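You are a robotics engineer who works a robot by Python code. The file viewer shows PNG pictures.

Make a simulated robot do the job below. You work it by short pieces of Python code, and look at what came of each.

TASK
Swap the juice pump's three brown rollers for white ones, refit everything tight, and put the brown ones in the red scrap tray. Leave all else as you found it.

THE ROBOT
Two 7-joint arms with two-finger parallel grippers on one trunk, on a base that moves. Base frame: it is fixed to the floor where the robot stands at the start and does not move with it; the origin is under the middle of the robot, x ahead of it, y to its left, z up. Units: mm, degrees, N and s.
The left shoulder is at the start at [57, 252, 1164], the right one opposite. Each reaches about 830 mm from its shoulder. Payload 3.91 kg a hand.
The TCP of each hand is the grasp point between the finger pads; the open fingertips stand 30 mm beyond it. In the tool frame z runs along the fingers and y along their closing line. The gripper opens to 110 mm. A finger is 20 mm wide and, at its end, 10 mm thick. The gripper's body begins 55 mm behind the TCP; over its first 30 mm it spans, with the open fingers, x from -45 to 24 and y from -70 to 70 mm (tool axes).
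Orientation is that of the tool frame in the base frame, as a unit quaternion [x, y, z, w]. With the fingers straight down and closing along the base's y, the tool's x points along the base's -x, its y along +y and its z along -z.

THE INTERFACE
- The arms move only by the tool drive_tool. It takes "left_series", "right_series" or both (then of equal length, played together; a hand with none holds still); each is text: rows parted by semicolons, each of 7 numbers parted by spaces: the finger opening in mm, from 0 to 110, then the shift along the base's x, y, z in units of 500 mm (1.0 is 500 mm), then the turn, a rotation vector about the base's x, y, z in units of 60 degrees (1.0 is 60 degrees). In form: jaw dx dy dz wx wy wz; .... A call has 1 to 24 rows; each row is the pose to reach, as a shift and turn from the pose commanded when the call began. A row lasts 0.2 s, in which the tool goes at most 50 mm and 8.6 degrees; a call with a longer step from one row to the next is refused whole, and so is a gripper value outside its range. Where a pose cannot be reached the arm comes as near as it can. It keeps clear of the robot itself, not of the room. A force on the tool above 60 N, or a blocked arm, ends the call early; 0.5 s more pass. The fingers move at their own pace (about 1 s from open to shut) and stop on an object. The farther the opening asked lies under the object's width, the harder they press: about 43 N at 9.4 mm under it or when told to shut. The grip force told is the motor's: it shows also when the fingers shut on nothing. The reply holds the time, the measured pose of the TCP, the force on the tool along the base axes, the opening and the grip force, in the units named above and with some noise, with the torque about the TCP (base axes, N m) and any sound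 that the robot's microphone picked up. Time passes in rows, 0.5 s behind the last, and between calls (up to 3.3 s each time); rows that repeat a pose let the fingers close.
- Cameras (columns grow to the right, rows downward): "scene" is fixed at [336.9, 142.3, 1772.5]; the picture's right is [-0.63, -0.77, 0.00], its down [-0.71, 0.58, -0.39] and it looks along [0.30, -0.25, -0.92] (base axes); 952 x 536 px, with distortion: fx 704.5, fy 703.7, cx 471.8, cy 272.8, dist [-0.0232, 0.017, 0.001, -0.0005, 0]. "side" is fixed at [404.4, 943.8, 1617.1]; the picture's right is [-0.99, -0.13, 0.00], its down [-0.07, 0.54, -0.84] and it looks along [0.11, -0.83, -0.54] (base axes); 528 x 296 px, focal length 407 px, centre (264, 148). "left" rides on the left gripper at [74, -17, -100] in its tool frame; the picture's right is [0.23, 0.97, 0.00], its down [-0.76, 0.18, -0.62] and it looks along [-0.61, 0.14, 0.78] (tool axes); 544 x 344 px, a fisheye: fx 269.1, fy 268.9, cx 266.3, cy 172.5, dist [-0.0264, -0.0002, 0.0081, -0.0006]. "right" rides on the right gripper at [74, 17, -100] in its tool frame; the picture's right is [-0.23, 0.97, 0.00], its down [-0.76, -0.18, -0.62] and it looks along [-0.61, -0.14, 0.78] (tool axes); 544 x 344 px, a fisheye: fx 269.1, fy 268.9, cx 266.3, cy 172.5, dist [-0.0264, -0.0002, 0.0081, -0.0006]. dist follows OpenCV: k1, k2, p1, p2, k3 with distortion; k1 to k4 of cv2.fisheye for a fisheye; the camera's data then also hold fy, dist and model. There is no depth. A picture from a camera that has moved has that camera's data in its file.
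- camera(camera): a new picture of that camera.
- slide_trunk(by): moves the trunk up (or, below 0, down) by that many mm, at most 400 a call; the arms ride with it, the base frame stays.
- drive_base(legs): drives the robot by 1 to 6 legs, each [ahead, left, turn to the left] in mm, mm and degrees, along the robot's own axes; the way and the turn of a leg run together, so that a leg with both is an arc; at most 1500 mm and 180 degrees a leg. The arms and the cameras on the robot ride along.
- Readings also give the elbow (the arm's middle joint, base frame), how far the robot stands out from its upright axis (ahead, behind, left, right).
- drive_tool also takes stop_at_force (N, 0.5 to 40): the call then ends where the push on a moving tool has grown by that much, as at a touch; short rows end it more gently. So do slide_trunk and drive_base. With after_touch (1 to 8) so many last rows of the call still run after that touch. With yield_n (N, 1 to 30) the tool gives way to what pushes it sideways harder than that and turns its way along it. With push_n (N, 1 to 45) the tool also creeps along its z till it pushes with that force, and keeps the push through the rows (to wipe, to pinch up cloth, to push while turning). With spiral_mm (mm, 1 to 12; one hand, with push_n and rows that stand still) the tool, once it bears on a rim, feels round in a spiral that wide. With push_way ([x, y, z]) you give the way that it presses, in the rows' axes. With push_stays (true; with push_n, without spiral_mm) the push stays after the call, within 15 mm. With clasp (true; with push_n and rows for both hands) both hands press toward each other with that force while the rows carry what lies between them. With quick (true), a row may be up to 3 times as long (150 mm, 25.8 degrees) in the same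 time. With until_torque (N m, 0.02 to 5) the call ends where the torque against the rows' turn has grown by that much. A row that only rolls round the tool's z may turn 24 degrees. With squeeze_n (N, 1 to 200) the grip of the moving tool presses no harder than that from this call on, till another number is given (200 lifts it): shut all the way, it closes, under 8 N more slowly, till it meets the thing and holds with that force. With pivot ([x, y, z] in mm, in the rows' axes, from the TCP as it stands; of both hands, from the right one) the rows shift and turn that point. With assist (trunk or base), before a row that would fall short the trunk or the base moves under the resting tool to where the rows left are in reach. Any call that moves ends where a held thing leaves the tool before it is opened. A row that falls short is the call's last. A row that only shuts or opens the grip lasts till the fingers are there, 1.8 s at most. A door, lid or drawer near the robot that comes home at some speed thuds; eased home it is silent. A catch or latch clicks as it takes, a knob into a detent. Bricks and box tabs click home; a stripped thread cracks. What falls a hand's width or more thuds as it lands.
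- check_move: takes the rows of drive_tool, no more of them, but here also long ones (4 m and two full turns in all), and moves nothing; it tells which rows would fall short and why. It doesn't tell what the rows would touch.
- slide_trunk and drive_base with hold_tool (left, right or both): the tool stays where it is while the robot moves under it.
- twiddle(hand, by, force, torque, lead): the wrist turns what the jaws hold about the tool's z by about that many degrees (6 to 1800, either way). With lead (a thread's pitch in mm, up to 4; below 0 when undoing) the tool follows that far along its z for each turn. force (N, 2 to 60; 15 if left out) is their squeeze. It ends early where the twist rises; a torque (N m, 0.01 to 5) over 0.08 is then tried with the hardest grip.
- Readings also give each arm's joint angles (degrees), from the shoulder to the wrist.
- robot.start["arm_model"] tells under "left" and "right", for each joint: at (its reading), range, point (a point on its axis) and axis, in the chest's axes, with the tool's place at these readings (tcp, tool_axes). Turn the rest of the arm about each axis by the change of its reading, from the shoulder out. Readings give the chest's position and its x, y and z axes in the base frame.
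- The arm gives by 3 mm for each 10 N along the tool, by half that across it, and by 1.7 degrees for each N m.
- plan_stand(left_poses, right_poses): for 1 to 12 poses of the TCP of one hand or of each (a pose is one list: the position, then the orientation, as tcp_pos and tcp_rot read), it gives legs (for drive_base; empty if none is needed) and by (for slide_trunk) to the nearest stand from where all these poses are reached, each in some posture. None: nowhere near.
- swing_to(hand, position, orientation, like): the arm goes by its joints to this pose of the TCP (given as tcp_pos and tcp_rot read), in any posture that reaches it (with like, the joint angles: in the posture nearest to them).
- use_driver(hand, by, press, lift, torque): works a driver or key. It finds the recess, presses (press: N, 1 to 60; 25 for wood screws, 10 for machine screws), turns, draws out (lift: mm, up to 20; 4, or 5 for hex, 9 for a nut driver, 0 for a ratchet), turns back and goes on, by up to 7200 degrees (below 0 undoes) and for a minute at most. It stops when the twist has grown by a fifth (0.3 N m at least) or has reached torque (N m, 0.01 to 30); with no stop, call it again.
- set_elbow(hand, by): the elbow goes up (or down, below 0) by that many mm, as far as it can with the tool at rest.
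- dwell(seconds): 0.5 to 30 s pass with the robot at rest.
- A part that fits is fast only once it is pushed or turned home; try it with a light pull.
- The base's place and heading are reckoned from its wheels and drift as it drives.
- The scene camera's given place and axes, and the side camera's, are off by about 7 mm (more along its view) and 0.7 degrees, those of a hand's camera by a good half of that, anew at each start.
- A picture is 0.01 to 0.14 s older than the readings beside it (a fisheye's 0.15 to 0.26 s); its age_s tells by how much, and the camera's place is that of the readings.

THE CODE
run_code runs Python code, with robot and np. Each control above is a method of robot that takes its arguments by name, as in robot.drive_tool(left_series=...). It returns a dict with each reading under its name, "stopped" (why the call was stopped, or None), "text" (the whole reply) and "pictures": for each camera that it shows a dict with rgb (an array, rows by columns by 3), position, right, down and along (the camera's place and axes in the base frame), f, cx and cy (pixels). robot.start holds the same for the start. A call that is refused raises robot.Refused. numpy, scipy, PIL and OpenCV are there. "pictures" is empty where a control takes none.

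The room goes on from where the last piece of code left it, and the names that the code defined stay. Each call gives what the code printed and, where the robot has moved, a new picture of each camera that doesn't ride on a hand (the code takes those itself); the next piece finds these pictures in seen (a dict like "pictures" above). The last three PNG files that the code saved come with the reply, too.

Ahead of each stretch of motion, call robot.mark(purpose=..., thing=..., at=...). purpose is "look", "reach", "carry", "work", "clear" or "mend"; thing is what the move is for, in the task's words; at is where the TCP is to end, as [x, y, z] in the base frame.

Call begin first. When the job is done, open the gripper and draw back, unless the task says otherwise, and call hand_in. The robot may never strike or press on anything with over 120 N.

Request:
begin()

```text
The code runs in /workdir/runs/start0.
clock: 0.0
left_tcp_pos: [400.7, 160.2, 1121.4]
left_tcp_rot: [-0.001, 1.0, -0.001, 0.0]
left_wrist_force: [-0.3, -0.1, -0.4]
left_torque: [-0.02, 0.03, 0.03]
left_opening: 110.0
left_finger_force: 0.1
left_joint angles: [131.0, 41.4, -82.7, 117.2, 110.0, -100.2, 78.5]
left_elbow: [313.6, 448.2, 1245.6]
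right_tcp_pos: [371.8, -218.9, 1094.6]
right_tcp_rot: [0.001, 1.0, 0.0, 0.0]
right_wrist_force: [0.4, 0.5, -0.1]
right_torque: [0.02, -0.01, 0.0]
right_opening: 109.8
right_finger_force: 0.1
right_joint angles: [106.9, 48.7, -57.1, 127.0, -76.6, 114.7, -100.1]
right_elbow: [296.4, -485.3, 1151.9]
trunk travel left (down, up): [-425.0, 89.0]
robot x, y, heading: [0.5, -1.8, 0.0]
stands out: [446.0, 280.0, 516.0, 561.0]
chest position: [38.6, 0.6, 1173.6]
chest axes: [[0.913, 0.0, -0.4079], [0.0, 1.0, 0.0], [0.4079, 0.0, 0.913]]
at 0 s; pictures: scene, side
```

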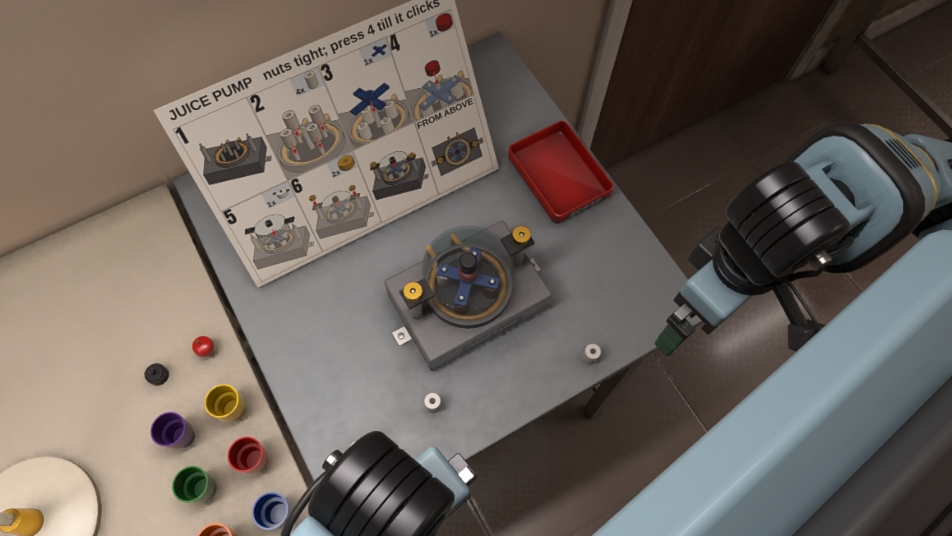

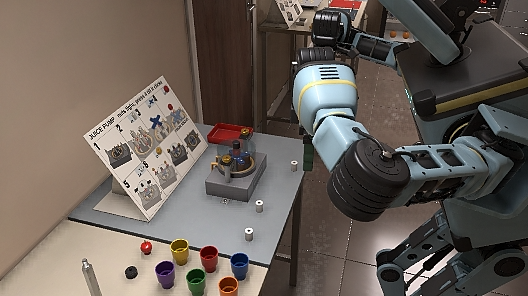

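```python
import numpy as np, cv2
from PIL import Image
print(robot.start.keys())
for k,v in robot.start.items():
    if k not in('pictures','text'): print(k,v)
P=robot.start['pictures']
for k in P: print(k,{a:b for a,b in P[k].items() if a!='rgb'})
def save(name,rgb,box=None,s=1):
    im=Image.fromarray(np.asarray(rgb).astype(np.uint8))
    if box: im=im.crop(box)
    if s!=1: im=im.resize((int(im.width*s),int(im.height*s)),Image.BICUBIC)
    im.save(name)
save('a.png',P['scene']['rgb'],(140,0,520,300),4)
save('b.png',P['scene']['rgb'],(360,190,620,430),5)
L=robot.camera(camera='left'); R=robot.camera(camera='right')
print(L.keys())
l=L['pictures']['left'];r=R['pictures']['right']
print({a:b for a,b in l.items() if a!='rgb'})
save('c.png',np.vstack([l['rgb'],r['rgb']]),None,2)
```

```text
dict_keys(['stopped', 'text', 'clock', 'left_tcp_pos', 'left_tcp_rot', 'left_wrist_force', 'left_torque', 'left_opening', 'left_finger_force', 'left_joint angles', 'left_elbow', 'right_tcp_pos', 'right_tcp_rot', 'right_wrist_force', 'right_torque', 'right_opening', 'right_finger_force', 'right_joint angles', 'right_elbow', 'trunk travel left (down, up)', 'robot x, y, heading', 'stands out', 'chest position', 'chest axes', 'pictures', 'arm_model'])
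stopped None
clock 0.0
left_tcp_pos [400.7, 160.2, 1121.4]
left_tcp_rot [-0.001, 1.0, -0.001, 0.0]
left_wrist_force [-0.3, -0.1, -0.4]
left_torque [-0.02, 0.03, 0.03]
left_opening 110.0
left_finger_force 0.1
left_joint angles [131.0, 41.4, -82.7, 117.2, 110.0, -100.2, 78.5]
left_elbow [313.6, 448.2, 1245.6]
right_tcp_pos [371.8, -218.9, 1094.6]
right_tcp_rot [0.001, 1.0, 0.0, 0.0]
right_wrist_force [0.4, 0.5, -0.1]
right_torque [0.02, -0.01, 0.0]
right_opening 109.8
right_finger_force 0.1
right_joint angles [106.9, 48.7, -57.1, 127.0, -76.6, 114.7, -100.1]
right_elbow [296.4, -485.3, 1151.9]
trunk travel left (down, up) [-425.0, 89.0]
robot x, y, heading [0.5, -1.8, 0.0]
stands out [446.0, 280.0, 516.0, 561.0]
chest position [38.6, 0.6, 1173.6]
chest axes [[0.913, 0.0, -0.4079], [0.0, 1.0, 0.0], [0.4079, 0.0, 0.913]]
arm_model {'left': {'at': [130.99, 41.39, -82.74, 117.17, 109.99, -100.17, 78.5], 'range': [[-66.0, 170.0], [-23.0, 147.0], [-147.0, 147.0], [2.0, 144.0], [-164.0, 164.0], [-115.0, 115.0], [-172.0, 172.0]], 'point': [[20.0, 182.0, 0.0], [20.0, 252.0, 0.0], [76.5, 318.0, 49.1], [220.9, 449.7, 179.5], [252.2, 362.4, 223.7], [274.8, 161.0, 274.4], [297.3, 160.9, 224.2]], 'axis': [[0.0, -1.0, 0.0], [-0.6559, 0.0, 0.7549], [-0.5664, -0.6611, -0.4921], [0.7137, -0.0948, -0.694], [-0.1081, 0.964, -0.2428], [-0.8944, -0.2009, -0.3997], [-0.4082, 0.001, 0.9129]], 'slides': [False, False, False, False, False, False, False], 'tcp': [352.4, 160.8, 101.0], 'tool_axes': [[-0.9129, -0.0016, -0.4082], [-0.0011, 1.0, -0.0016], [0.4082, -0.001, -0.9129]]}, 'right': {'at': [106.9, 48.68, -57.1, 127.01, -76.57, 114.65, -100.1], 'range': [[-66.0, 170.0], [-23.0, 147.0], [-147.0, 147.0], [2.0, 144.0], [-164.0, 164.0], [-115.0, 115.0], [-172.0, 172.0]], 'point': [[20.0, -182.0, 0.0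], [20.0, -252.0, 0.0], [83.1, -327.0, 19.2], [243.6, -485.3, 85.0], [264.4, -405.3, 146.1], [259.2, -218.4, 239.2], [281.7, -218.4, 189.0]], 'axis': [[0.0, -1.0, 0.0], [0.2907, 0.0, -0.9568], [0.6318, -0.751, 0.1919], [-0.6344, -0.3587, 0.6848], [-0.0246, 0.8948, 0.4459], [-0.8989, 0.1754, -0.4016], [0.4079, 0.0, -0.913]], 'slides': [False, False, False, False, False, False, False], 'tcp': [336.8, -218.4, 65.8], 'tool_axes': [[-0.913, 0.0, -0.4079], [0.0, 1.0, 0.0001], [0.4079, 0.0, -0.913]]}}
scene {'position': array([ 336.9,  142.3, 1772.5]), 'right': array([-0.6327, -0.7744,  0.    ]), 'down': array([-0.712 ,  0.5817, -0.3932]), 'along': array([ 0.3045, -0.2488, -0.9194]), 'f': 704.5, 'cx': 471.8, 'cy': 272.8, 'fy': 703.7, 'dist': array([-0.0232,  0.017 ,  0.001 , -0.0005,  0.    ]), 'model': 'radial', 'age_s': 0.124}
right {'position': array([ 299.3, -201.5, 1194.3]), 'right': array([ 0.2292,  0.9734, -0.0013]), 'down': array([ 0.7618, -0.1785,  0.6227]), 'along': array([ 0.6059, -0.1437, -0.7824]), 'f': 269.1, 'cx': 266.3, 'cy': 172.5, 'fy': 268.9, 'dist': array([-0.0264, -0.0002,  0.0081, -0.0006]), 'model': 'fisheye', 'age_s': 0.241}
left {'position': array([ 326.8,  143.2, 1219.7]), 'right': array([-0.2293,  0.9734, -0.002 ]), 'down': array([0.7606, 0.1804, 0.6237]), 'along': array([ 0.6074,  0.1415, -0.7817]), 'f': 269.1, 'cx': 266.3, 'cy': 172.5, 'fy': 268.9, 'dist': array([-0.0264, -0.0002,  0.0081, -0.0006]), 'model': 'fisheye', 'age_s': 0.18}
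side {'position': array([ 404.4,  943.8, 1617.1]), 'right': array([-0.9921, -0.1254,  0.    ]), 'down': array([-0.0683,  0.5404, -0.8387]), 'along': array([ 0.1051, -0.832 , -0.5447]), 'f': 406.6, 'cx': 264.0, 'cy': 148.0, 'age_s': 0.126}
dict_keys(['stopped', 'text', 'taken', 'pictures'])
{'position': array([ 326.8,  143.2, 1219.7]), 'right': array([-0.2293,  0.9734, -0.002 ]), 'down': array([0.7606, 0.1804, 0.6237]), 'along': array([ 0.6074,  0.1415, -0.7817]), 'f': 269.1, 'cx': 266.3, 'cy': 172.5, 'fy': 268.9, 'dist': array([-0.0264, -0.0002,  0.0081, -0.0006]), 'model': 'fisheye', 'age_s': 0.18}
at 0 s; pictures: a.png, b.png, c.png
```

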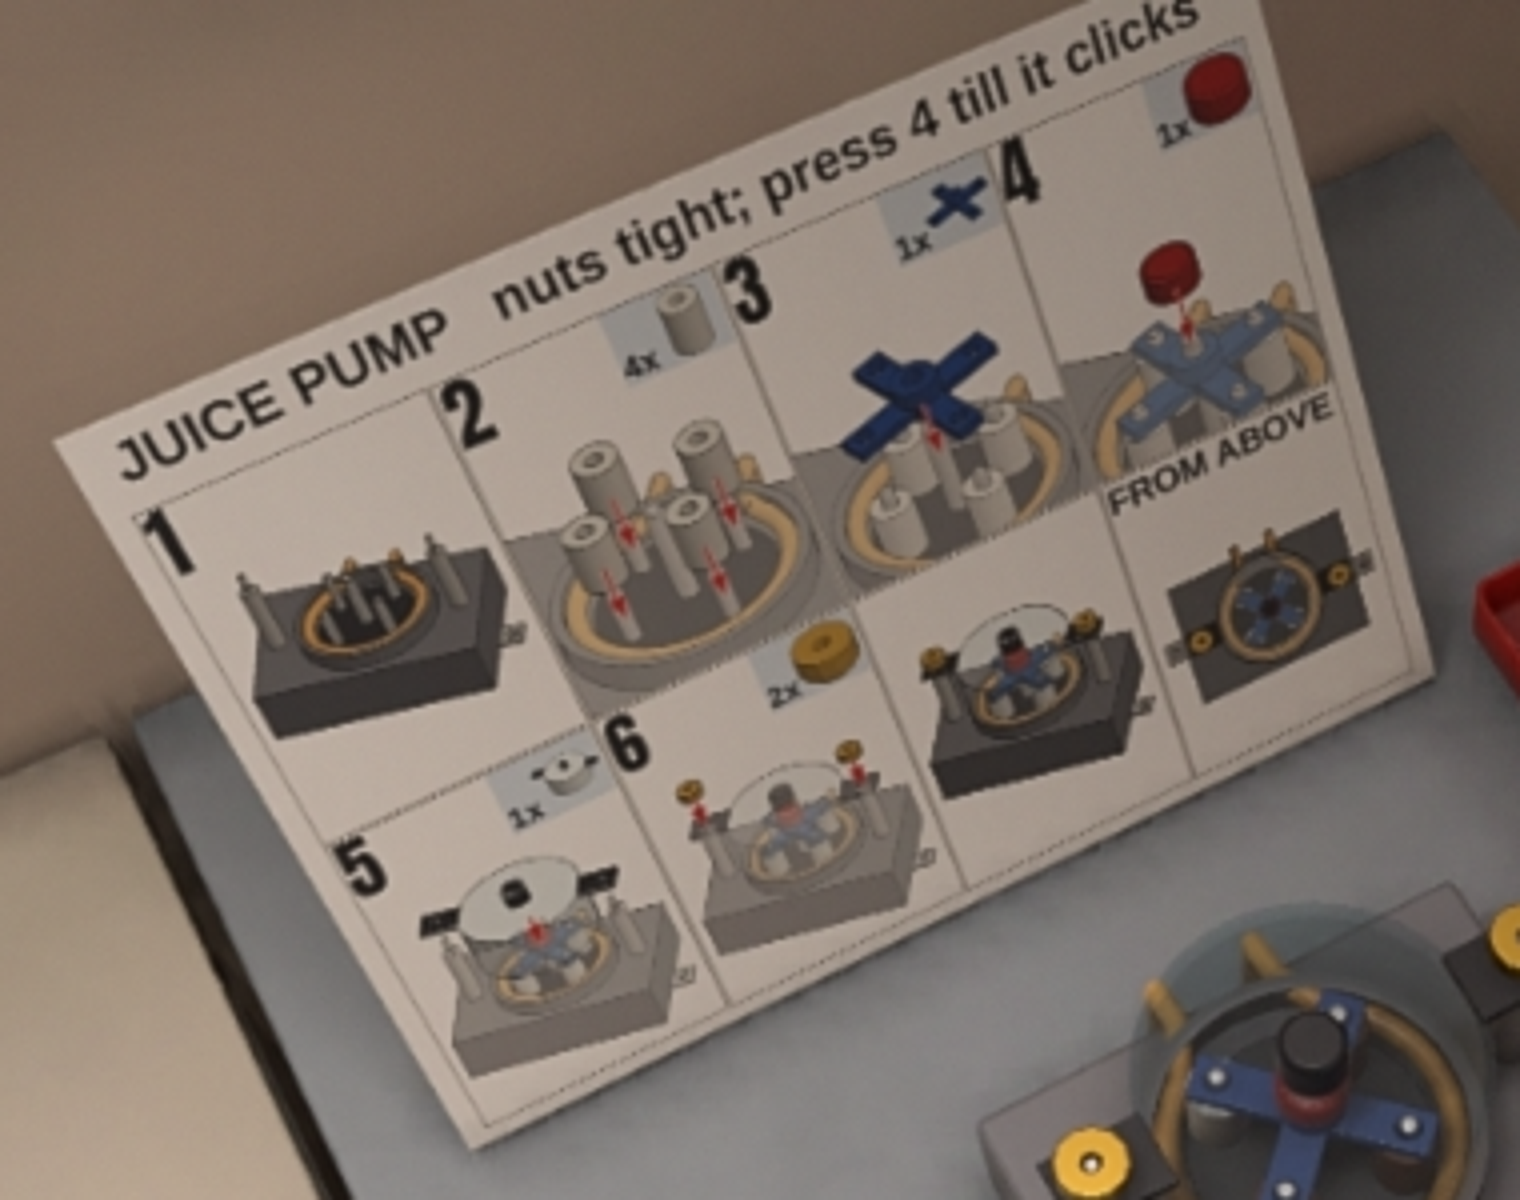

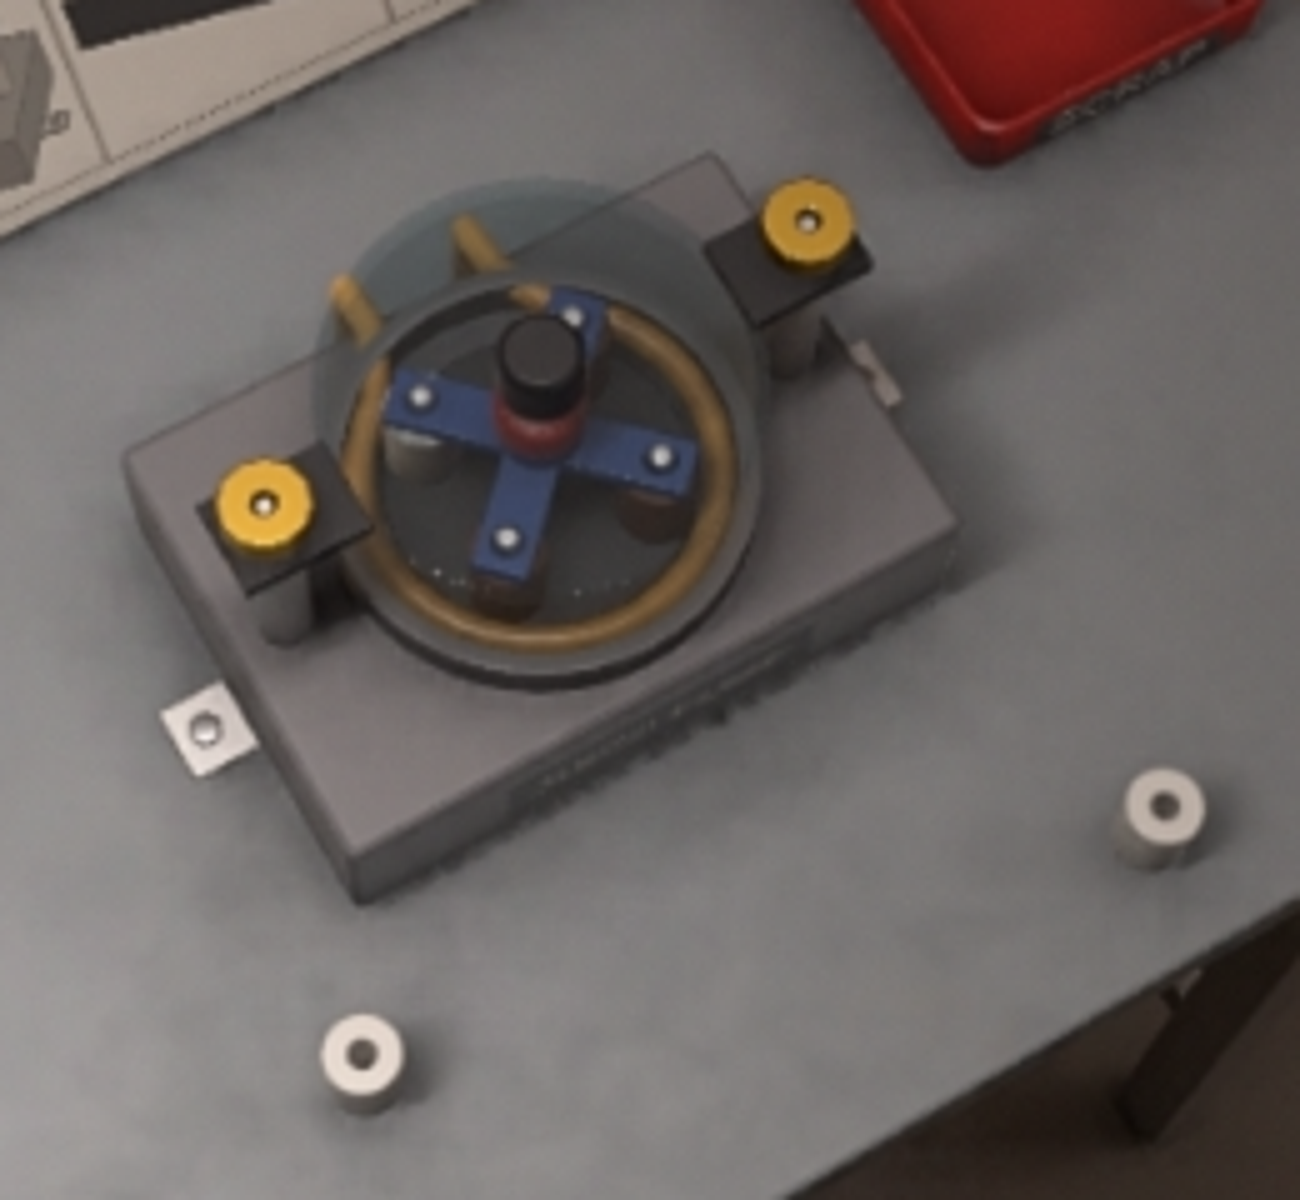

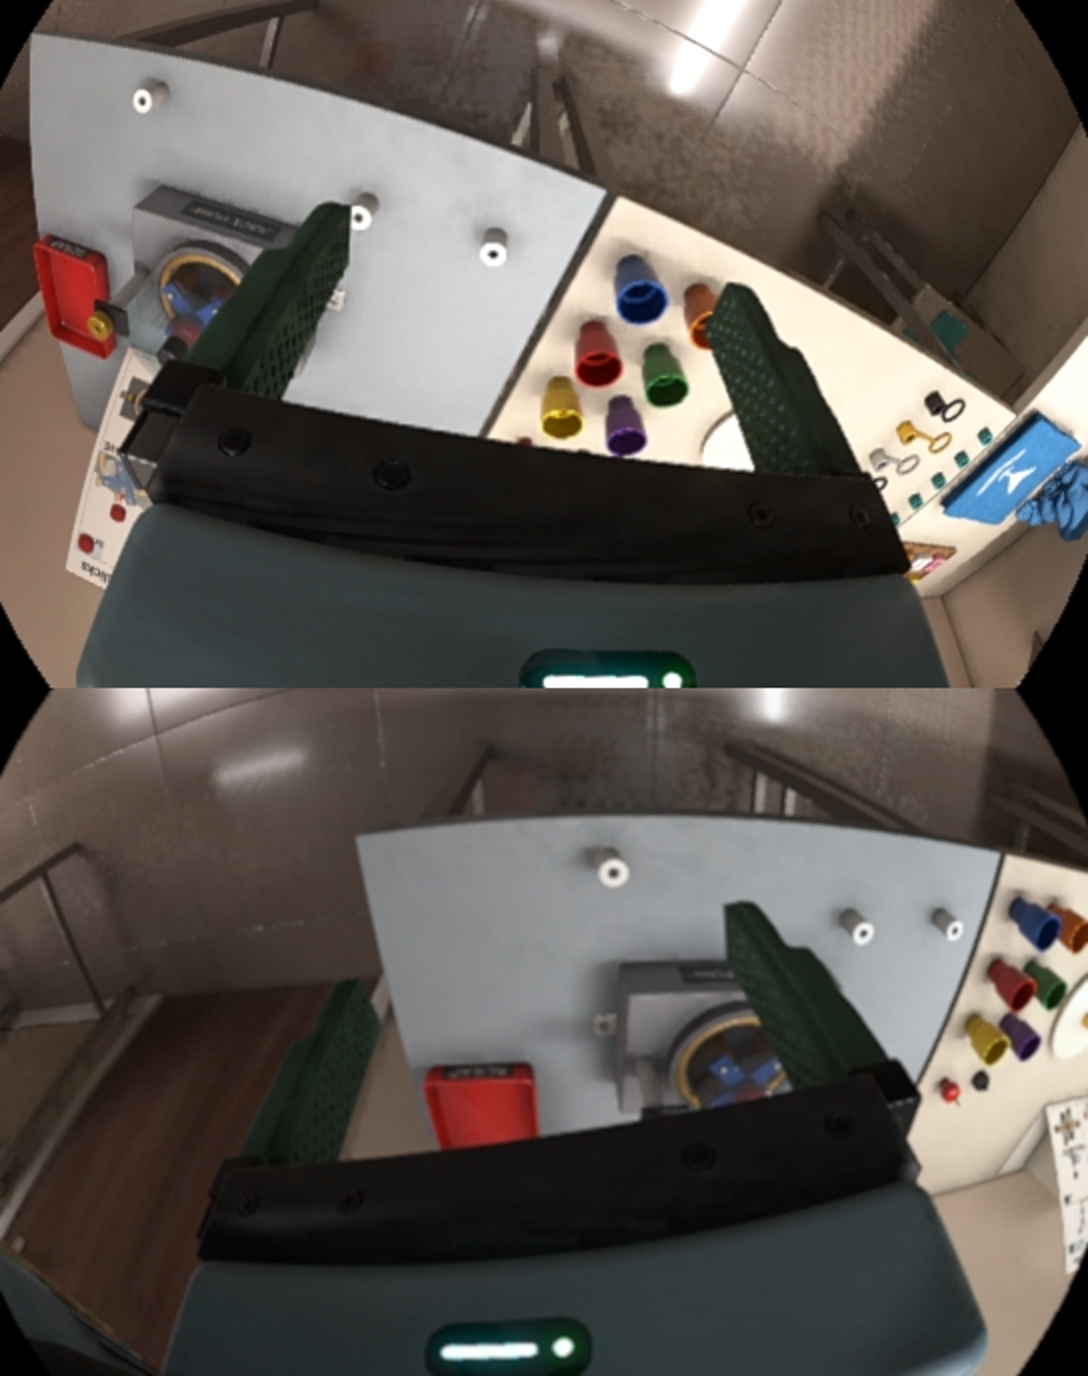

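```python
from scipy.spatial.transform import Rotation as Rot
from scipy.optimize import least_squares
def camK(c): return np.array([[c['f'],0,c['cx']],[0,c.get('fy',c['f']),c['cy']],[0,0,1.]])
def camR(c):
    M=np.array([c['right'],c['down'],c['along']],float)
    U,S,Vt=np.linalg.svd(M); return U@Vt
def ray(c,uv):
    K=camK(c); p=np.array([[uv]],float)
    m=c.get('model')
    if m=='fisheye': x=cv2.fisheye.undistortPoints(p,K,np.array(c['dist'],float))[0,0]
    elif m=='radial': x=cv2.undistortPoints(p,K,np.array(c['dist'],float))[0,0]
    else: x=np.array([(uv[0]-c['cx'])/c['f'],(uv[1]-c['cy'])/c['f']])
    d=camR(c).T@np.array([x[0],x[1],1.]); return np.array(c['position'],float),d/np.linalg.norm(d)
def proj(c,X):
    X=np.atleast_2d(np.array(X,float)); q=(X-np.array(c['position']))@camR(c).T
    m=c.get('model'); fy=c.get('fy',c['f'])
    if m=='fisheye':
        r=np.hypot(q[:,0],q[:,1]); th=np.arctan2(r,q[:,2]); k=c['dist']
        td=th*(1+k[0]*th**2+k[1]*th**4+k[2]*th**6+k[3]*th**8); s=td/np.maximum(r,1e-9)
        x,y=q[:,0]*s,q[:,1]*s
    else:
        x,y=q[:,0]/q[:,2],q[:,1]/q[:,2]
        if m=='radial':
            k1,k2,p1,p2,k3=c['dist']; r2=x*x+y*y; a=1+k1*r2+k2*r2**2+k3*r2**3
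            x,y=x*a+2*p1*x*y+p2*(r2+2*x*x), y*a+p1*(r2+2*y*y)+2*p2*x*y
    return np.stack([x*c['f']+c['cx'],y*fy+c['cy']],1)
def onz(c,uv,z):
    o,d=ray(c,uv); return o+d*(z-o[2])/d[2]
def tri(obs):
    A=np.zeros((3,3));b=np.zeros(3);rs=[ray(c,uv) for c,uv in obs]
    for o,d in rs:
        M=np.eye(3)-np.outer(d,d);A+=M;b+=M@o
    X=np.linalg.solve(A,b)
    return X.round(1),[round(float(np.linalg.norm(np.cross(X-o,d))),1) for o,d in rs]
S0=P['scene'];D0=P['side'];L0=l;R0=r
save('a.png',D0['rgb'],(180,110,330,260),8)
save('b.png',L0['rgb'],(0,20,280,230),5)
save('c.png',R0['rgb'],(200,60,520,240),5)
```

```text
at 0 s; pictures: a.png, b.png, c.png
```

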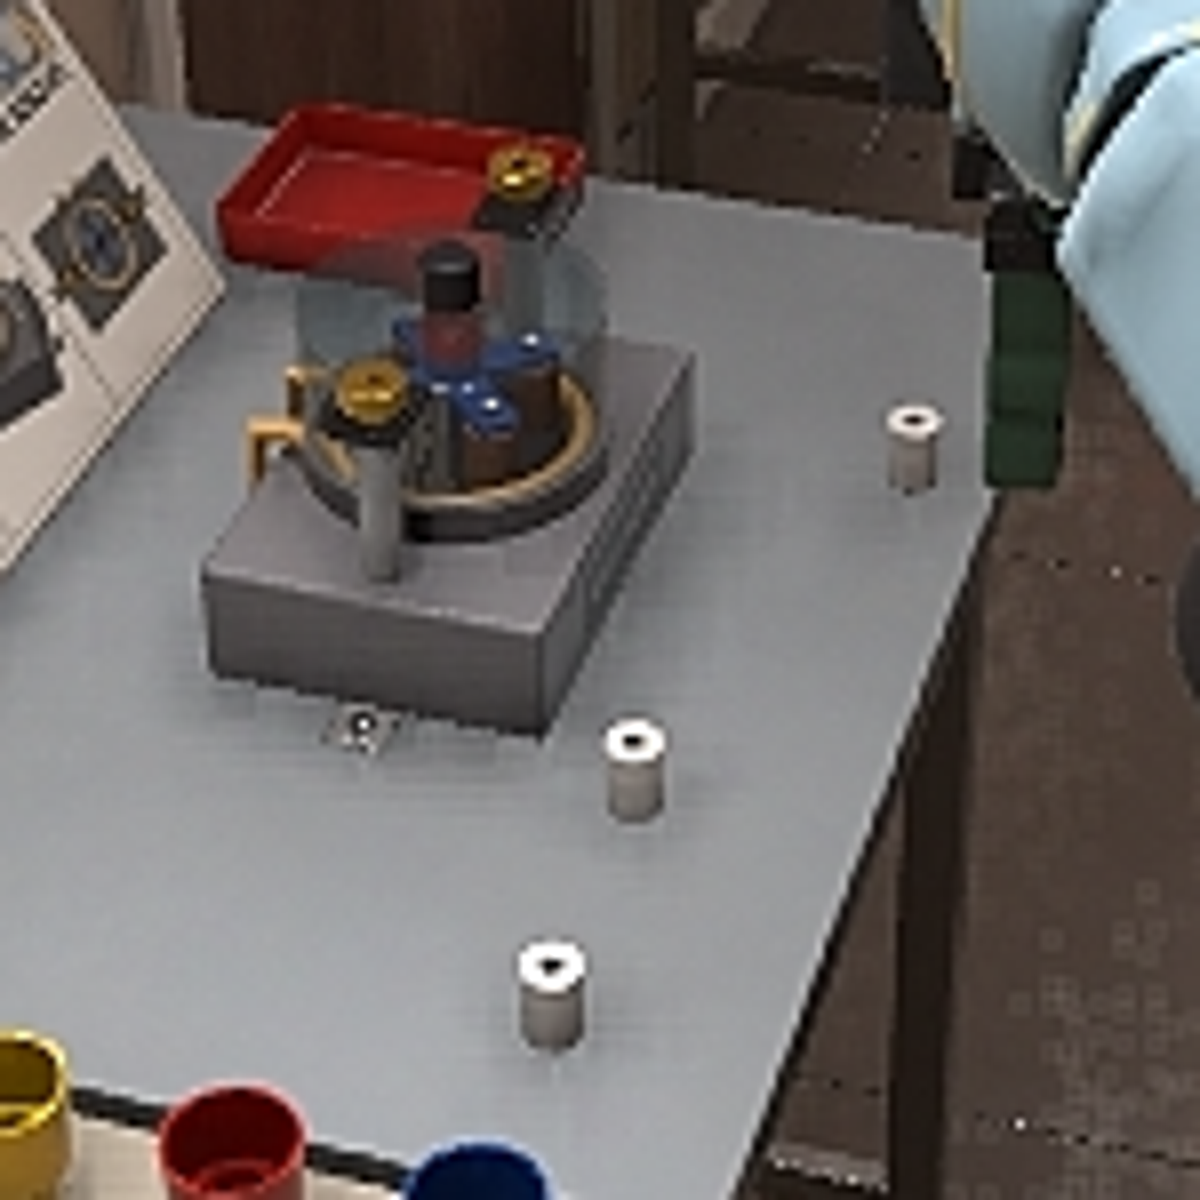

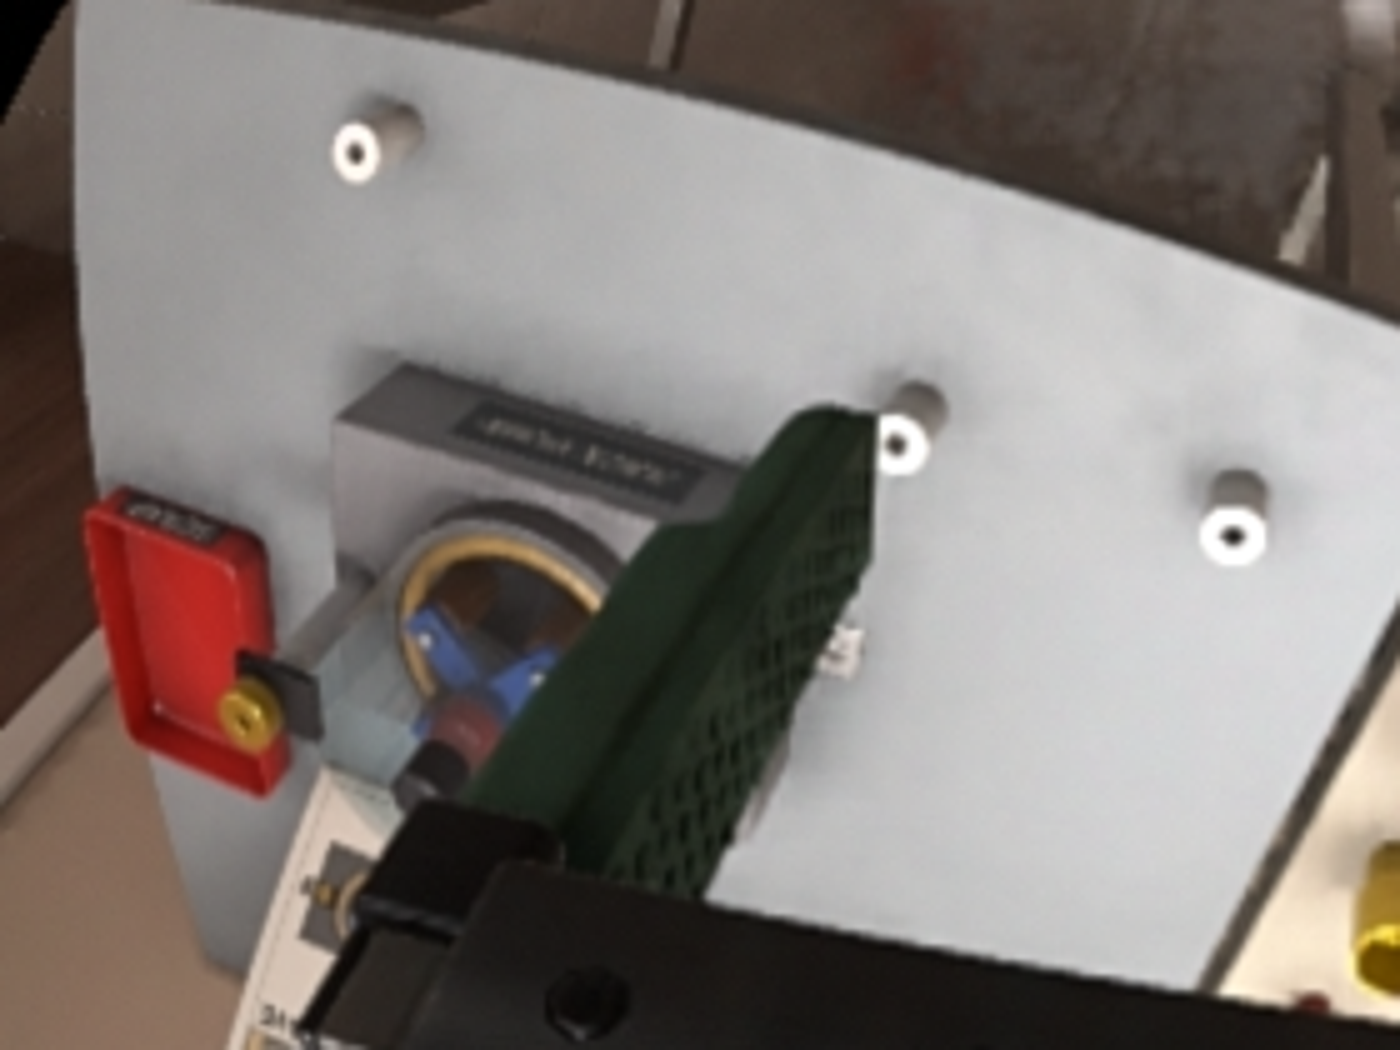

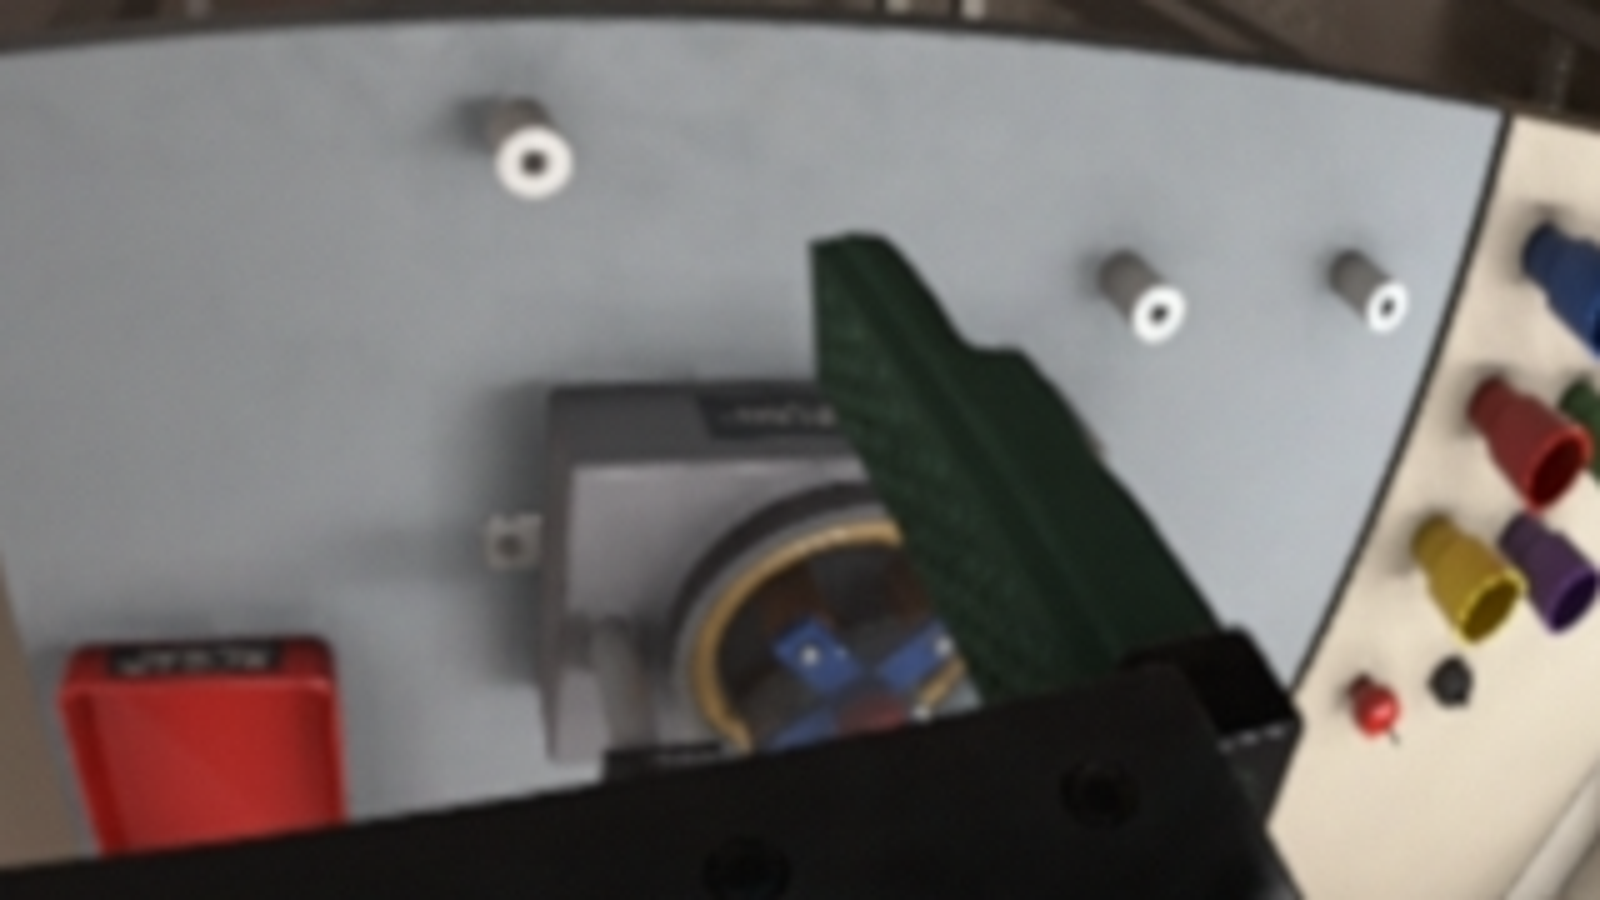

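```python
OBS=[]  # (camname, pic, pointname, uv, sigma)
def add(cam,pic,org,s,d,sig=0.5):
    for k,v in d.items(): OBS.append((cam,pic,k,np.array([org[0]+v[0]/s-0.5,org[1]+v[1]/s-0.5]),sig))
add('scene',S0,(360,190),5,dict(W1=(1164,805),W2=(362,1054),nR=(808,221),nL=(264,504),knob=(541,350),pA=(421,396),pB=(573,317),pC=(661,456),pD=(507,538),tNL=(350,850),tNR=(957,520),tFR=(712,152),tFL=(125,455),bNL=(360,903),tabL=(205,729)))
add('side',D0,(180,110),8,dict(W1=(914,419),W2=(634,741),W3=(551,965),nR=(520,163),nL=(374,381),knob=(451,257),pC=(531,341),pD=(490,403),tNL=(540,632),tNR=(695,352),tFL=(203,572),bNL=(542,738),tabL=(363,722)))
add('left',L0,(0,20),5,dict(W1=(356,153),W2=(897,444),W3=(1233,536),nR=(241,719),pC=(425,639),pD=(538,678),tNR=(335,417),bNR=(408,364)))
add('right',R0,(200,60),5,dict(W1=(535,162),W2=(1159,314),W3=(1387,306),pC=(810,654),pD=(943,646),tNR=(572,465),bNR=(552,388)))
CAMS=['scene','side','left','right']
CORR={c:np.zeros(6) for c in CAMS}
def fix(cam,pic,p=None):
    p=CORR[cam] if p is None else p
    Rm=camR(pic); c=dict(pic)
    c['position']=np.array(pic['position'])+Rm.T@p[:3]
    R2=Rot.from_rotvec(np.radians(p[3:])).as_matrix().T@Rm
    c['right'],c['down'],c['along']=R2; return c
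PT={}
def BA(extra=None,verbose=True):
    from collections import Counter
    cnt=Counter(o[2] for o in OBS); names=[n for n in cnt if cnt[n]>=2]
    ob=[o for o in OBS if o[2] in names]
    X0=[PT[n] if n in PT else tri([(fix(o[0],o[1]),o[3]) for o in ob if o[2]==n])[0] for n in names]
    x0=np.concatenate([CORR[c] for c in CAMS]+X0)
    sg={'scene':[4,4,7,.45,.45,.45],'side':[4,4,7,.45,.45,.45],'left':[2.2,2.2,3.5,.27,.27,.27],'right':[2.2,2.2,3.5,.27,.27,.27]}
    groups={}
    for o in ob: groups.setdefault((o[0],id(o[1])),[]).append(o)
    def res(x,det=False):
        pts={n:x[24+3*i:27+3*i] for i,n in enumerate(names)}; out=[];dd=[]
        for (cam,_),g in groups.items():
            i=CAMS.index(cam); c=fix(cam,g[0][1],x[6*i:6*i+6])
            e=proj(c,[pts[o[2]] for o in g])-np.array([o[3] for o in g])
            out.append((e/np.array([o[4] for o in g])[:,None]).ravel())
            dd+= [(cam,o[2],e_.round(1)) for o,e_ in zip(g,e)]
        if det: return dd
        for i,c in enumerate(CAMS): out.append(x[6*i:6*i+6]/np.array(sg[c]))
        if extra: out.append(np.array(extra(pts),float).ravel())
        return np.concatenate(out)
    s=least_squares(res,x0,loss='soft_l1',f_scale=2.0)
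    cov=np.linalg.pinv(s.jac.T@s.jac); sd=np.sqrt(np.diag(cov))
    for i,c in enumerate(CAMS): CORR[c]=s.x[6*i:6*i+6]
    for i,n in enumerate(names): PT[n]=s.x[24+3*i:27+3*i]
    if verbose:
        for i,c in enumerate(CAMS): print(c,CORR[c].round(2))
        for i,n in enumerate(names): print(n,PT[n].round(1),sd[24+3*i:27+3*i].round(1))
        print('big',[d for d in res(s.x,True) if np.abs(d[2]).max()>0.9])
def ex(p): return [(p['W1'][2]-p['W2'][2])/.3,(p['W3'][2]-p['W2'][2])/.3,(p['nR'][2]-p['nL'][2])/.3,(p['pC'][2]-p['pD'][2])/.3,(p['tNL'][2]-p['tNR'][2])/.5,(p['tFL'][2]-p['tNR'][2])/.5,(p['bNL'][2]-p['bNR'][2])/.5]
BA(ex)
Sc=fix('scene',S0)
def sp(x,y,z): return onz(Sc,(360+x/5-.5,190+y/5-.5),z).round(1)
zp=PT['pC'][2]
print(sp(421,396,zp),sp(573,317,zp),sp(712,152,PT['tNL'][2]))
zt=PT['bNL'][2]
print('tray',[onz(Sc,uv,zt+25).round() for uv in [(509,148),(565,120),(616,187),(556,222)]])
print('table',[onz(Sc,uv,zt).round() for uv in [(498,32),(690,290),(176,178),(310,490),(470,458),(650,348)]])
print('poster bottom',[onz(Sc,uv,zt).round() for uv in [(259,287),(498,169)]])
Dc=fix('side',D0)
print('poster top',tri([(Sc,(154,110)),(Dc,(81,134))]))
```

```text
scene [ 0.88 -0.82 -3.31  0.07  0.32  0.19]
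side [ 0.31  1.11  0.14 -0.34 -0.18  0.04]
left [-0.94  0.71  2.79 -0.18 -0.07  0.13]
right [ 0.45 -0.87 -2.76  0.11  0.17 -0.27]
W1 [ 449.1 -175.7  825.4] [2.6 2.4 4. ]
W2 [537.   41.9 825.4] [2.9 2.  4. ]
nR [ 613.  -175.8  938.7] [3.2 2.5 3.7]
nL [640.5 -15.  938.7] [3.2 2.1 3.7]
knob [627.5 -96.2 942.2] [3.2 2.4 4.3]
pC [ 599.8 -115.1  893.4] [3.1 2.2 3.6]
pD [607.8 -68.  893.4] [3.1 2.1 3.6]
tNL [578.1  11.7 847.2] [3.  2.1 4. ]
tNR [ 544.3 -180.7  847.1] [3.  2.4 4. ]
tFL [711.  -10.7 847.1] [3.7 2.3 4. ]
bNL [577.5  12.  796. ] [3.1 2.2 4.5]
tabL [646.   15.2 800. ] [3.4 2.4 4.7]
W3 [549.1 158.8 825.4] [2.9 2.3 4. ]
bNR [ 545.9 -180.4  796. ] [3.2 2.6 4.5]
big []
[654.9 -76.1 893.4] [ 646.8 -123.3  893.4] [ 678.5 -203.5  847.2]
tray [array([ 779., -306.,  821.]), array([ 762., -412.,  821.]), array([ 619., -389.,  821.]), array([ 633., -275.,  821.])]
table [array([ 988., -463.,  796.]), array([ 428., -364.,  796.]), array([1089.,  133.,  796.]), array([551., 240., 796.]), array([448.,  48., 796.]), array([ 402., -253.,  796.])]
poster bottom [array([843., 133., 796.]), array([ 772., -278.,  796.])]
poster top (array([ 990.9,  107.4, 1062.8]), [3.7, 3.7])
at 0 s; pictures: none, as the robot has not moved
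```

```python
R_DOWN=Rot.from_quat([0,1,0,0])
def ori(yaw): return Rot.from_euler('z',yaw,degrees=True)*R_DOWN
def pose(p,yaw): return [float(v) for v in p]+[float(v) for v in ori(yaw).as_quat()]
def show(r,keys=None):
    print(r['text'])
for name,lp,rp in [
 ('basic',[pose((640,-15,960),-30),pose((627,-95,915),-10)],[pose((613,-176,960),0),pose((627,-95,915),-10),pose((690,-340,860),0)]),
 ('right all',None,[pose((640,-15,960),20),pose((549,159,840),30),pose((647,-123,900),-10),pose((690,-340,860),0),pose((449,-176,840),0)]),
 ('right pump',None,[pose((640,-15,960),20),pose((647,-123,900),-10),pose((690,-340,860),0),pose((449,-176,840),0)]),
 ('both',[pose((640,-15,960),-30),pose((640,-15,1020),-30),pose((627,-95,915),-10),pose((627,-95,1030),-10),pose((700,130,900),-10)],[pose((549,159,840),30),pose((647,-123,900),-10),pose((690,-340,860),0),pose((449,-176,840),0)]),
 ]:
    kw={}
    if lp: kw['left_poses']=lp
    if rp: kw['right_poses']=rp
    r=robot.plan_stand(**kw); print(name,{k:v for k,v in r.items() if k!='pictures'})
def row(j,d,w): return '%.2f %.5f %.5f %.5f %.5f %.5f %.5f'%(j,*(np.array(d)/500),*(np.array(w)/60))
for h,t,y in [('left',(640,-15,960),-30),('left',(627,-95,915),-10),('right',(613,-176,960),0),('right',(549,159,840),30),('right',(690,-340,860),0)]:
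    p0=np.array(robot.start[h+'_tcp_pos'])
    r=robot.check_move(**{h+'_series':row(50,np.array(t)-p0,[0,0,y])}); print(h,t,r['text'])
save('a.png',D0['rgb'],(264,0,528,296),4)
```

```text
basic {'stopped': None, 'text': 'legs: [[150.0, -75.0, 0.0]]\nby: 0.0', 'legs': [[150.0, -75.0, 0.0]], 'by': 0.0}
right all {'stopped': None, 'text': 'legs: [[150.0, 75.0, 0.0]]\nby: 0.0', 'legs': [[150.0, 75.0, 0.0]], 'by': 0.0}
right pump {'stopped': None, 'text': 'legs: [[150.0, 0.0, 0.0]]\nby: 0.0', 'legs': [[150.0, 0.0, 0.0]], 'by': 0.0}
both {'stopped': None, 'text': 'legs: [[225.0, 75.0, 0.0], [0.0, 0.0, -15.0]]\nby: 0.0', 'legs': [[225.0, 75.0, 0.0], [0.0, 0.0, -15.0]], 'by': 0.0}
left (640, -15, 960) every row is in reach
left (627, -95, 915) left hand would fall short: row 1 (row 1: the arm would meet the robot's body; short by 41.0 mm and 1.0 degrees; no clear posture reaches the last pose from here; it does with the base 100.0 mm ahead and 0.0 to the left; it does with the tool turned by [-5.0, -30.0, 0.0] degrees about the base axes; with assist the robot looks for a place from which the rows are in reach)
right (613, -176, 960) every row is in reach
right (549, 159, 840) right hand would fall short: row 1 (row 1: the arm would meet the robot's body; short by 43.0 mm and 3.0 degrees; no clear posture reaches the last pose from here; it does with the base 100.0 mm ahead and 0.0 to the left; it does with the tool turned by [29.0, -8.0, 0.0] degrees about the base axes; with assist the robot looks for a place from which the rows are in reach)
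right (690, -340, 860) right hand would fall short: row 1 (row 1: joint 7 at its end (1 is at the shoulder); short by 17.0 mm and 0.0 degrees; the last pose is in reach with the trunk moved by -50.0 mm; with assist the robot looks for a place from which the rows are in reach)
at 0 s; pictures: scene, side, a.png
```

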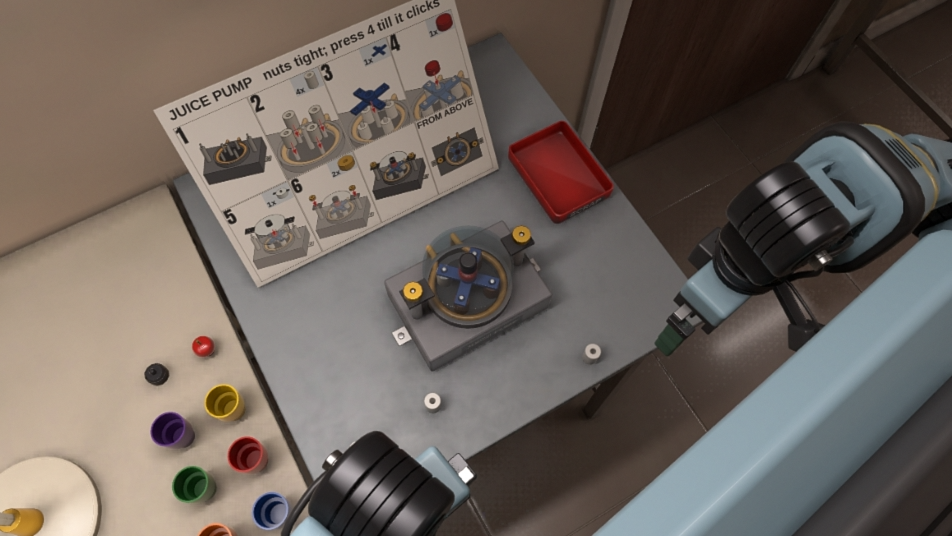

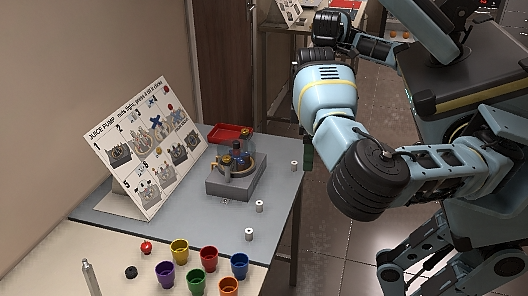

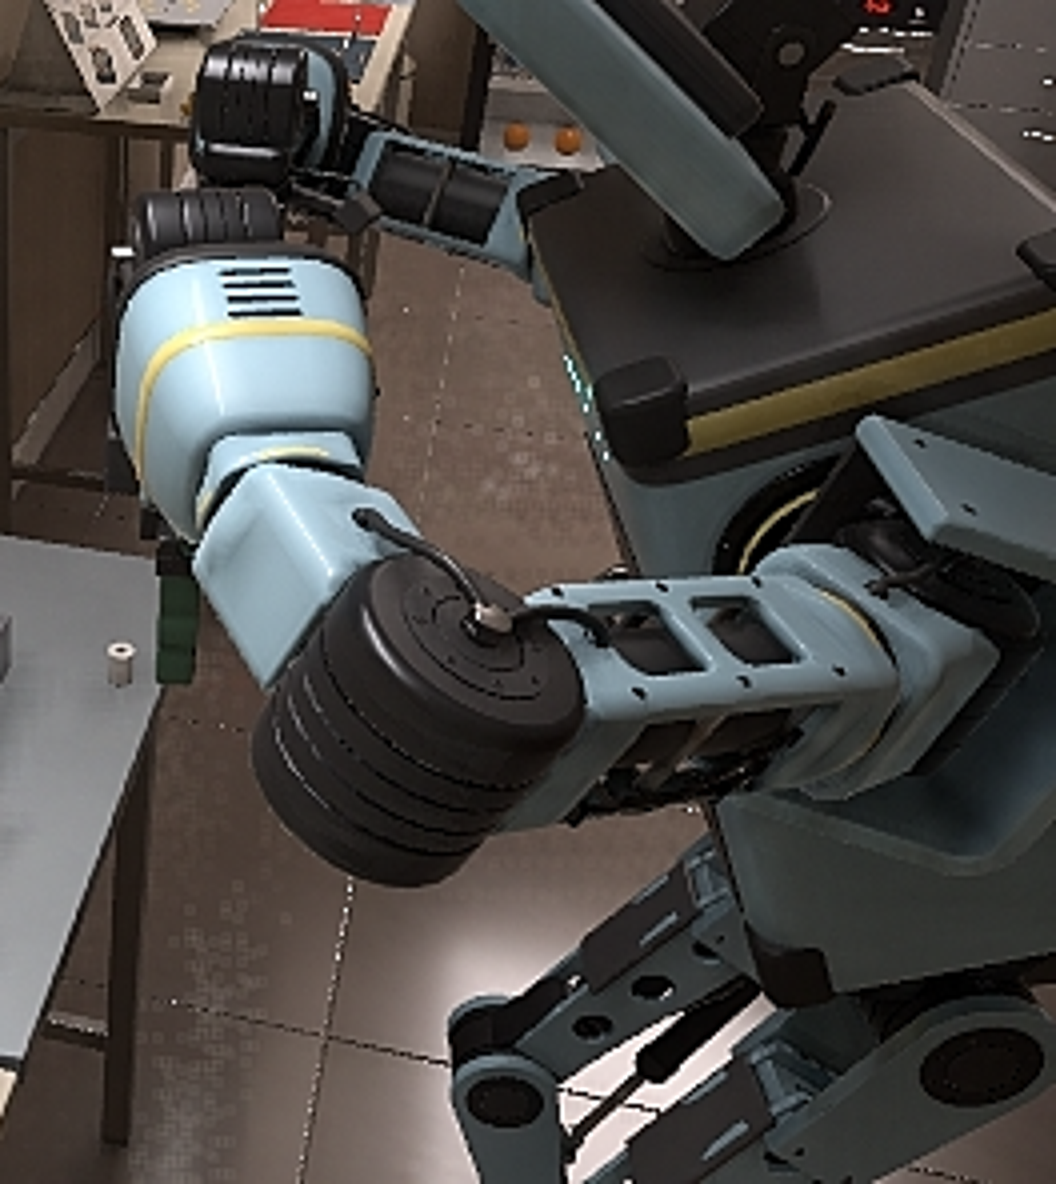

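```python
import itertools
def test(h,t,y,b):
    p0=np.array(robot.start[h+'_tcp_pos'])
    t=np.array(t,float)-np.array([b[0],b[1],0])
    r=robot.check_move(**{h+'_series':row(50,t-p0,[0,0,y])}); tx=r['text']
    return 'ok' if 'every row' in tx else tx[tx.find('(row'):][:150]
for b in [(110,0),(140,0),(150,25)]:
    print(b)
    for h,t,y in [('left',(640,-15,1020),20),('left',(627,-95,910),-10),('left',(627,-95,910),35),('left',(627,-95,1000),35),('left',(627,-95,910),80),('right',(613,-176,1020),-55),('right',(549,159,835),-10),('right',(549,159,835),-55),('right',(549,159,835),-100),('right',(690,-340,850),-55),('right',(690,-340,850),-100),('right',(449,-176,835),-55),('right',(647,-123,900),-55),('right',(608,-68,900),-55),('right',(608,-68,900),-100),('right',(510,-290,890),-55)]:
        print('  ',h,t,y,test(h,t,y,b))
```

```text
(110, 0)
   left (640, -15, 1020) 20 ok
   left (627, -95, 910) -10 ok
   left (627, -95, 910) 35 ok
   left (627, -95, 1000) 35 ok
   left (627, -95, 910) 80 ok
   right (613, -176, 1020) -55 ok
   right (549, 159, 835) -10 (row 1: the arm would meet the other arm; short by 127.0 mm and 3.0 degrees; another posture of the arm reaches the last pose; with assist the robot l
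   right (549, 159, 835) -55 (row 1: the arm would meet the other arm; short by 127.0 mm and 15.0 degrees; another posture of the arm reaches the last pose; with assist the robot 
   right (549, 159, 835) -100 (row 1: the arm would meet the other arm; short by 130.0 mm and 28.0 degrees; another posture of the arm reaches the last pose; with assist the robot 
   right (690, -340, 850) -55 ok
   right (690, -340, 850) -100 ok
   right (449, -176, 835) -55 ok
   right (647, -123, 900) -55 ok
   right (608, -68, 900) -55 ok
   right (608, -68, 900) -100 ok
   right (510, -290, 890) -55 ok
(140, 0)
   left (640, -15, 1020) 20 ok
   left (627, -95, 910) -10 ok
   left (627, -95, 910) 35 ok
   left (627, -95, 1000) 35 ok
   left (627, -95, 910) 80 ok
   right (613, -176, 1020) -55 ok
   right (549, 159, 835) -10 (row 1: the arm would meet the other arm; short by 129.0 mm and 3.0 degrees; another posture of the arm reaches the last pose; with assist the robot l
   right (549, 159, 835) -55 (row 1: the arm would meet the other arm; short by 129.0 mm and 15.0 degrees; another posture of the arm reaches the last pose; with assist the robot 
   right (549, 159, 835) -100 (row 1: the arm would meet the other arm; short by 130.0 mm and 28.0 degrees; another posture of the arm reaches the last pose; with assist the robot 
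   right (690, -340, 850) -55 ok
   right (690, -340, 850) -100 ok
   right (449, -176, 835) -55 ok
   right (647, -123, 900) -55 ok
   right (608, -68, 900) -55 ok
   right (608, -68, 900) -100 ok
   right (510, -290, 890) -55 ok
(150, 25)
   left (640, -15, 1020) 20 ok
   left (627, -95, 910) -10 ok
   left (627, -95, 910) 35 ok
   left (627, -95, 1000) 35 ok
   left (627, -95, 910) 80 ok
   right (613, -176, 1020) -55 ok
   right (549, 159, 835) -10 (row 1: the arm would meet the other arm; short by 99.0 mm and 2.0 degrees; another posture of the arm reaches the last pose; with assist the robot lo
   right (549, 159, 835) -55 (row 1: the arm would meet the other arm; short by 99.0 mm and 12.0 degrees; another posture of the arm reaches the last pose; with assist the robot l
   right (549, 159, 835) -100 (row 1: the arm would meet the other arm; short by 99.0 mm and 23.0 degrees; another posture of the arm reaches the last pose; with assist the robot l
   right (690, -340, 850) -55 ok
   right (690, -340, 850) -100 ok
   right (449, -176, 835) -55 ok
   right (647, -123, 900) -55 ok
   right (608, -68, 900) -55 ok
   right (608, -68, 900) -100 ok
   right (510, -290, 890) -55 ok
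at 0 s; pictures: scene, side
```

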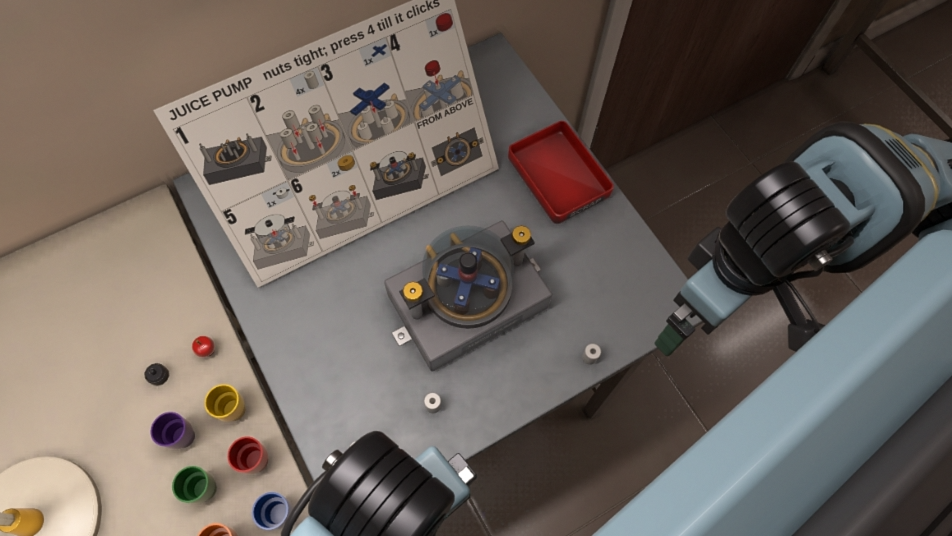

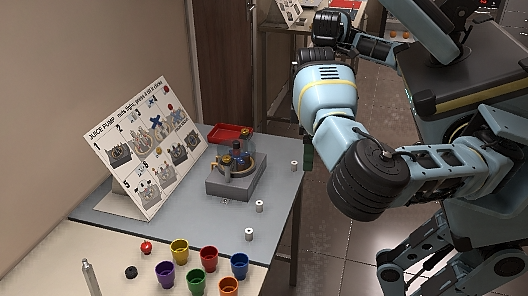

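```python
def snap(cam,n=1):
    ps=[robot.camera(camera=cam)['pictures'][cam] for _ in range(n)]
    c=dict(ps[-1]); c['rgb']=np.mean([p['rgb'] for p in ps],0).round().astype(np.uint8)
    for k in('position','right','down','along'): c[k]=np.mean([p[k] for p in ps],0)
    return c
def enh(rgb,g=0.7): return (255*(np.asarray(rgb)/255.)**g).astype(np.uint8)
S0a=snap('scene',8); D0a=snap('side',8)
save('a.png',enh(S0a['rgb']),(385,210,555,350),8)
save('b.png',enh(D0a['rgb']),(200,120,275,205),14)
M=cv2.getPerspectiveTransform(np.float32([(154,110),(449,-14),(498,169),(259,287)]),np.float32([(0,0),(1600,0),(1600,1100),(0,1100)]))
save('c.png',cv2.warpPerspective(enh(S0a['rgb']),M,(1600,1100),flags=cv2.INTER_CUBIC))
```

```text
at 0 s; pictures: a.png, b.png, c.png
```

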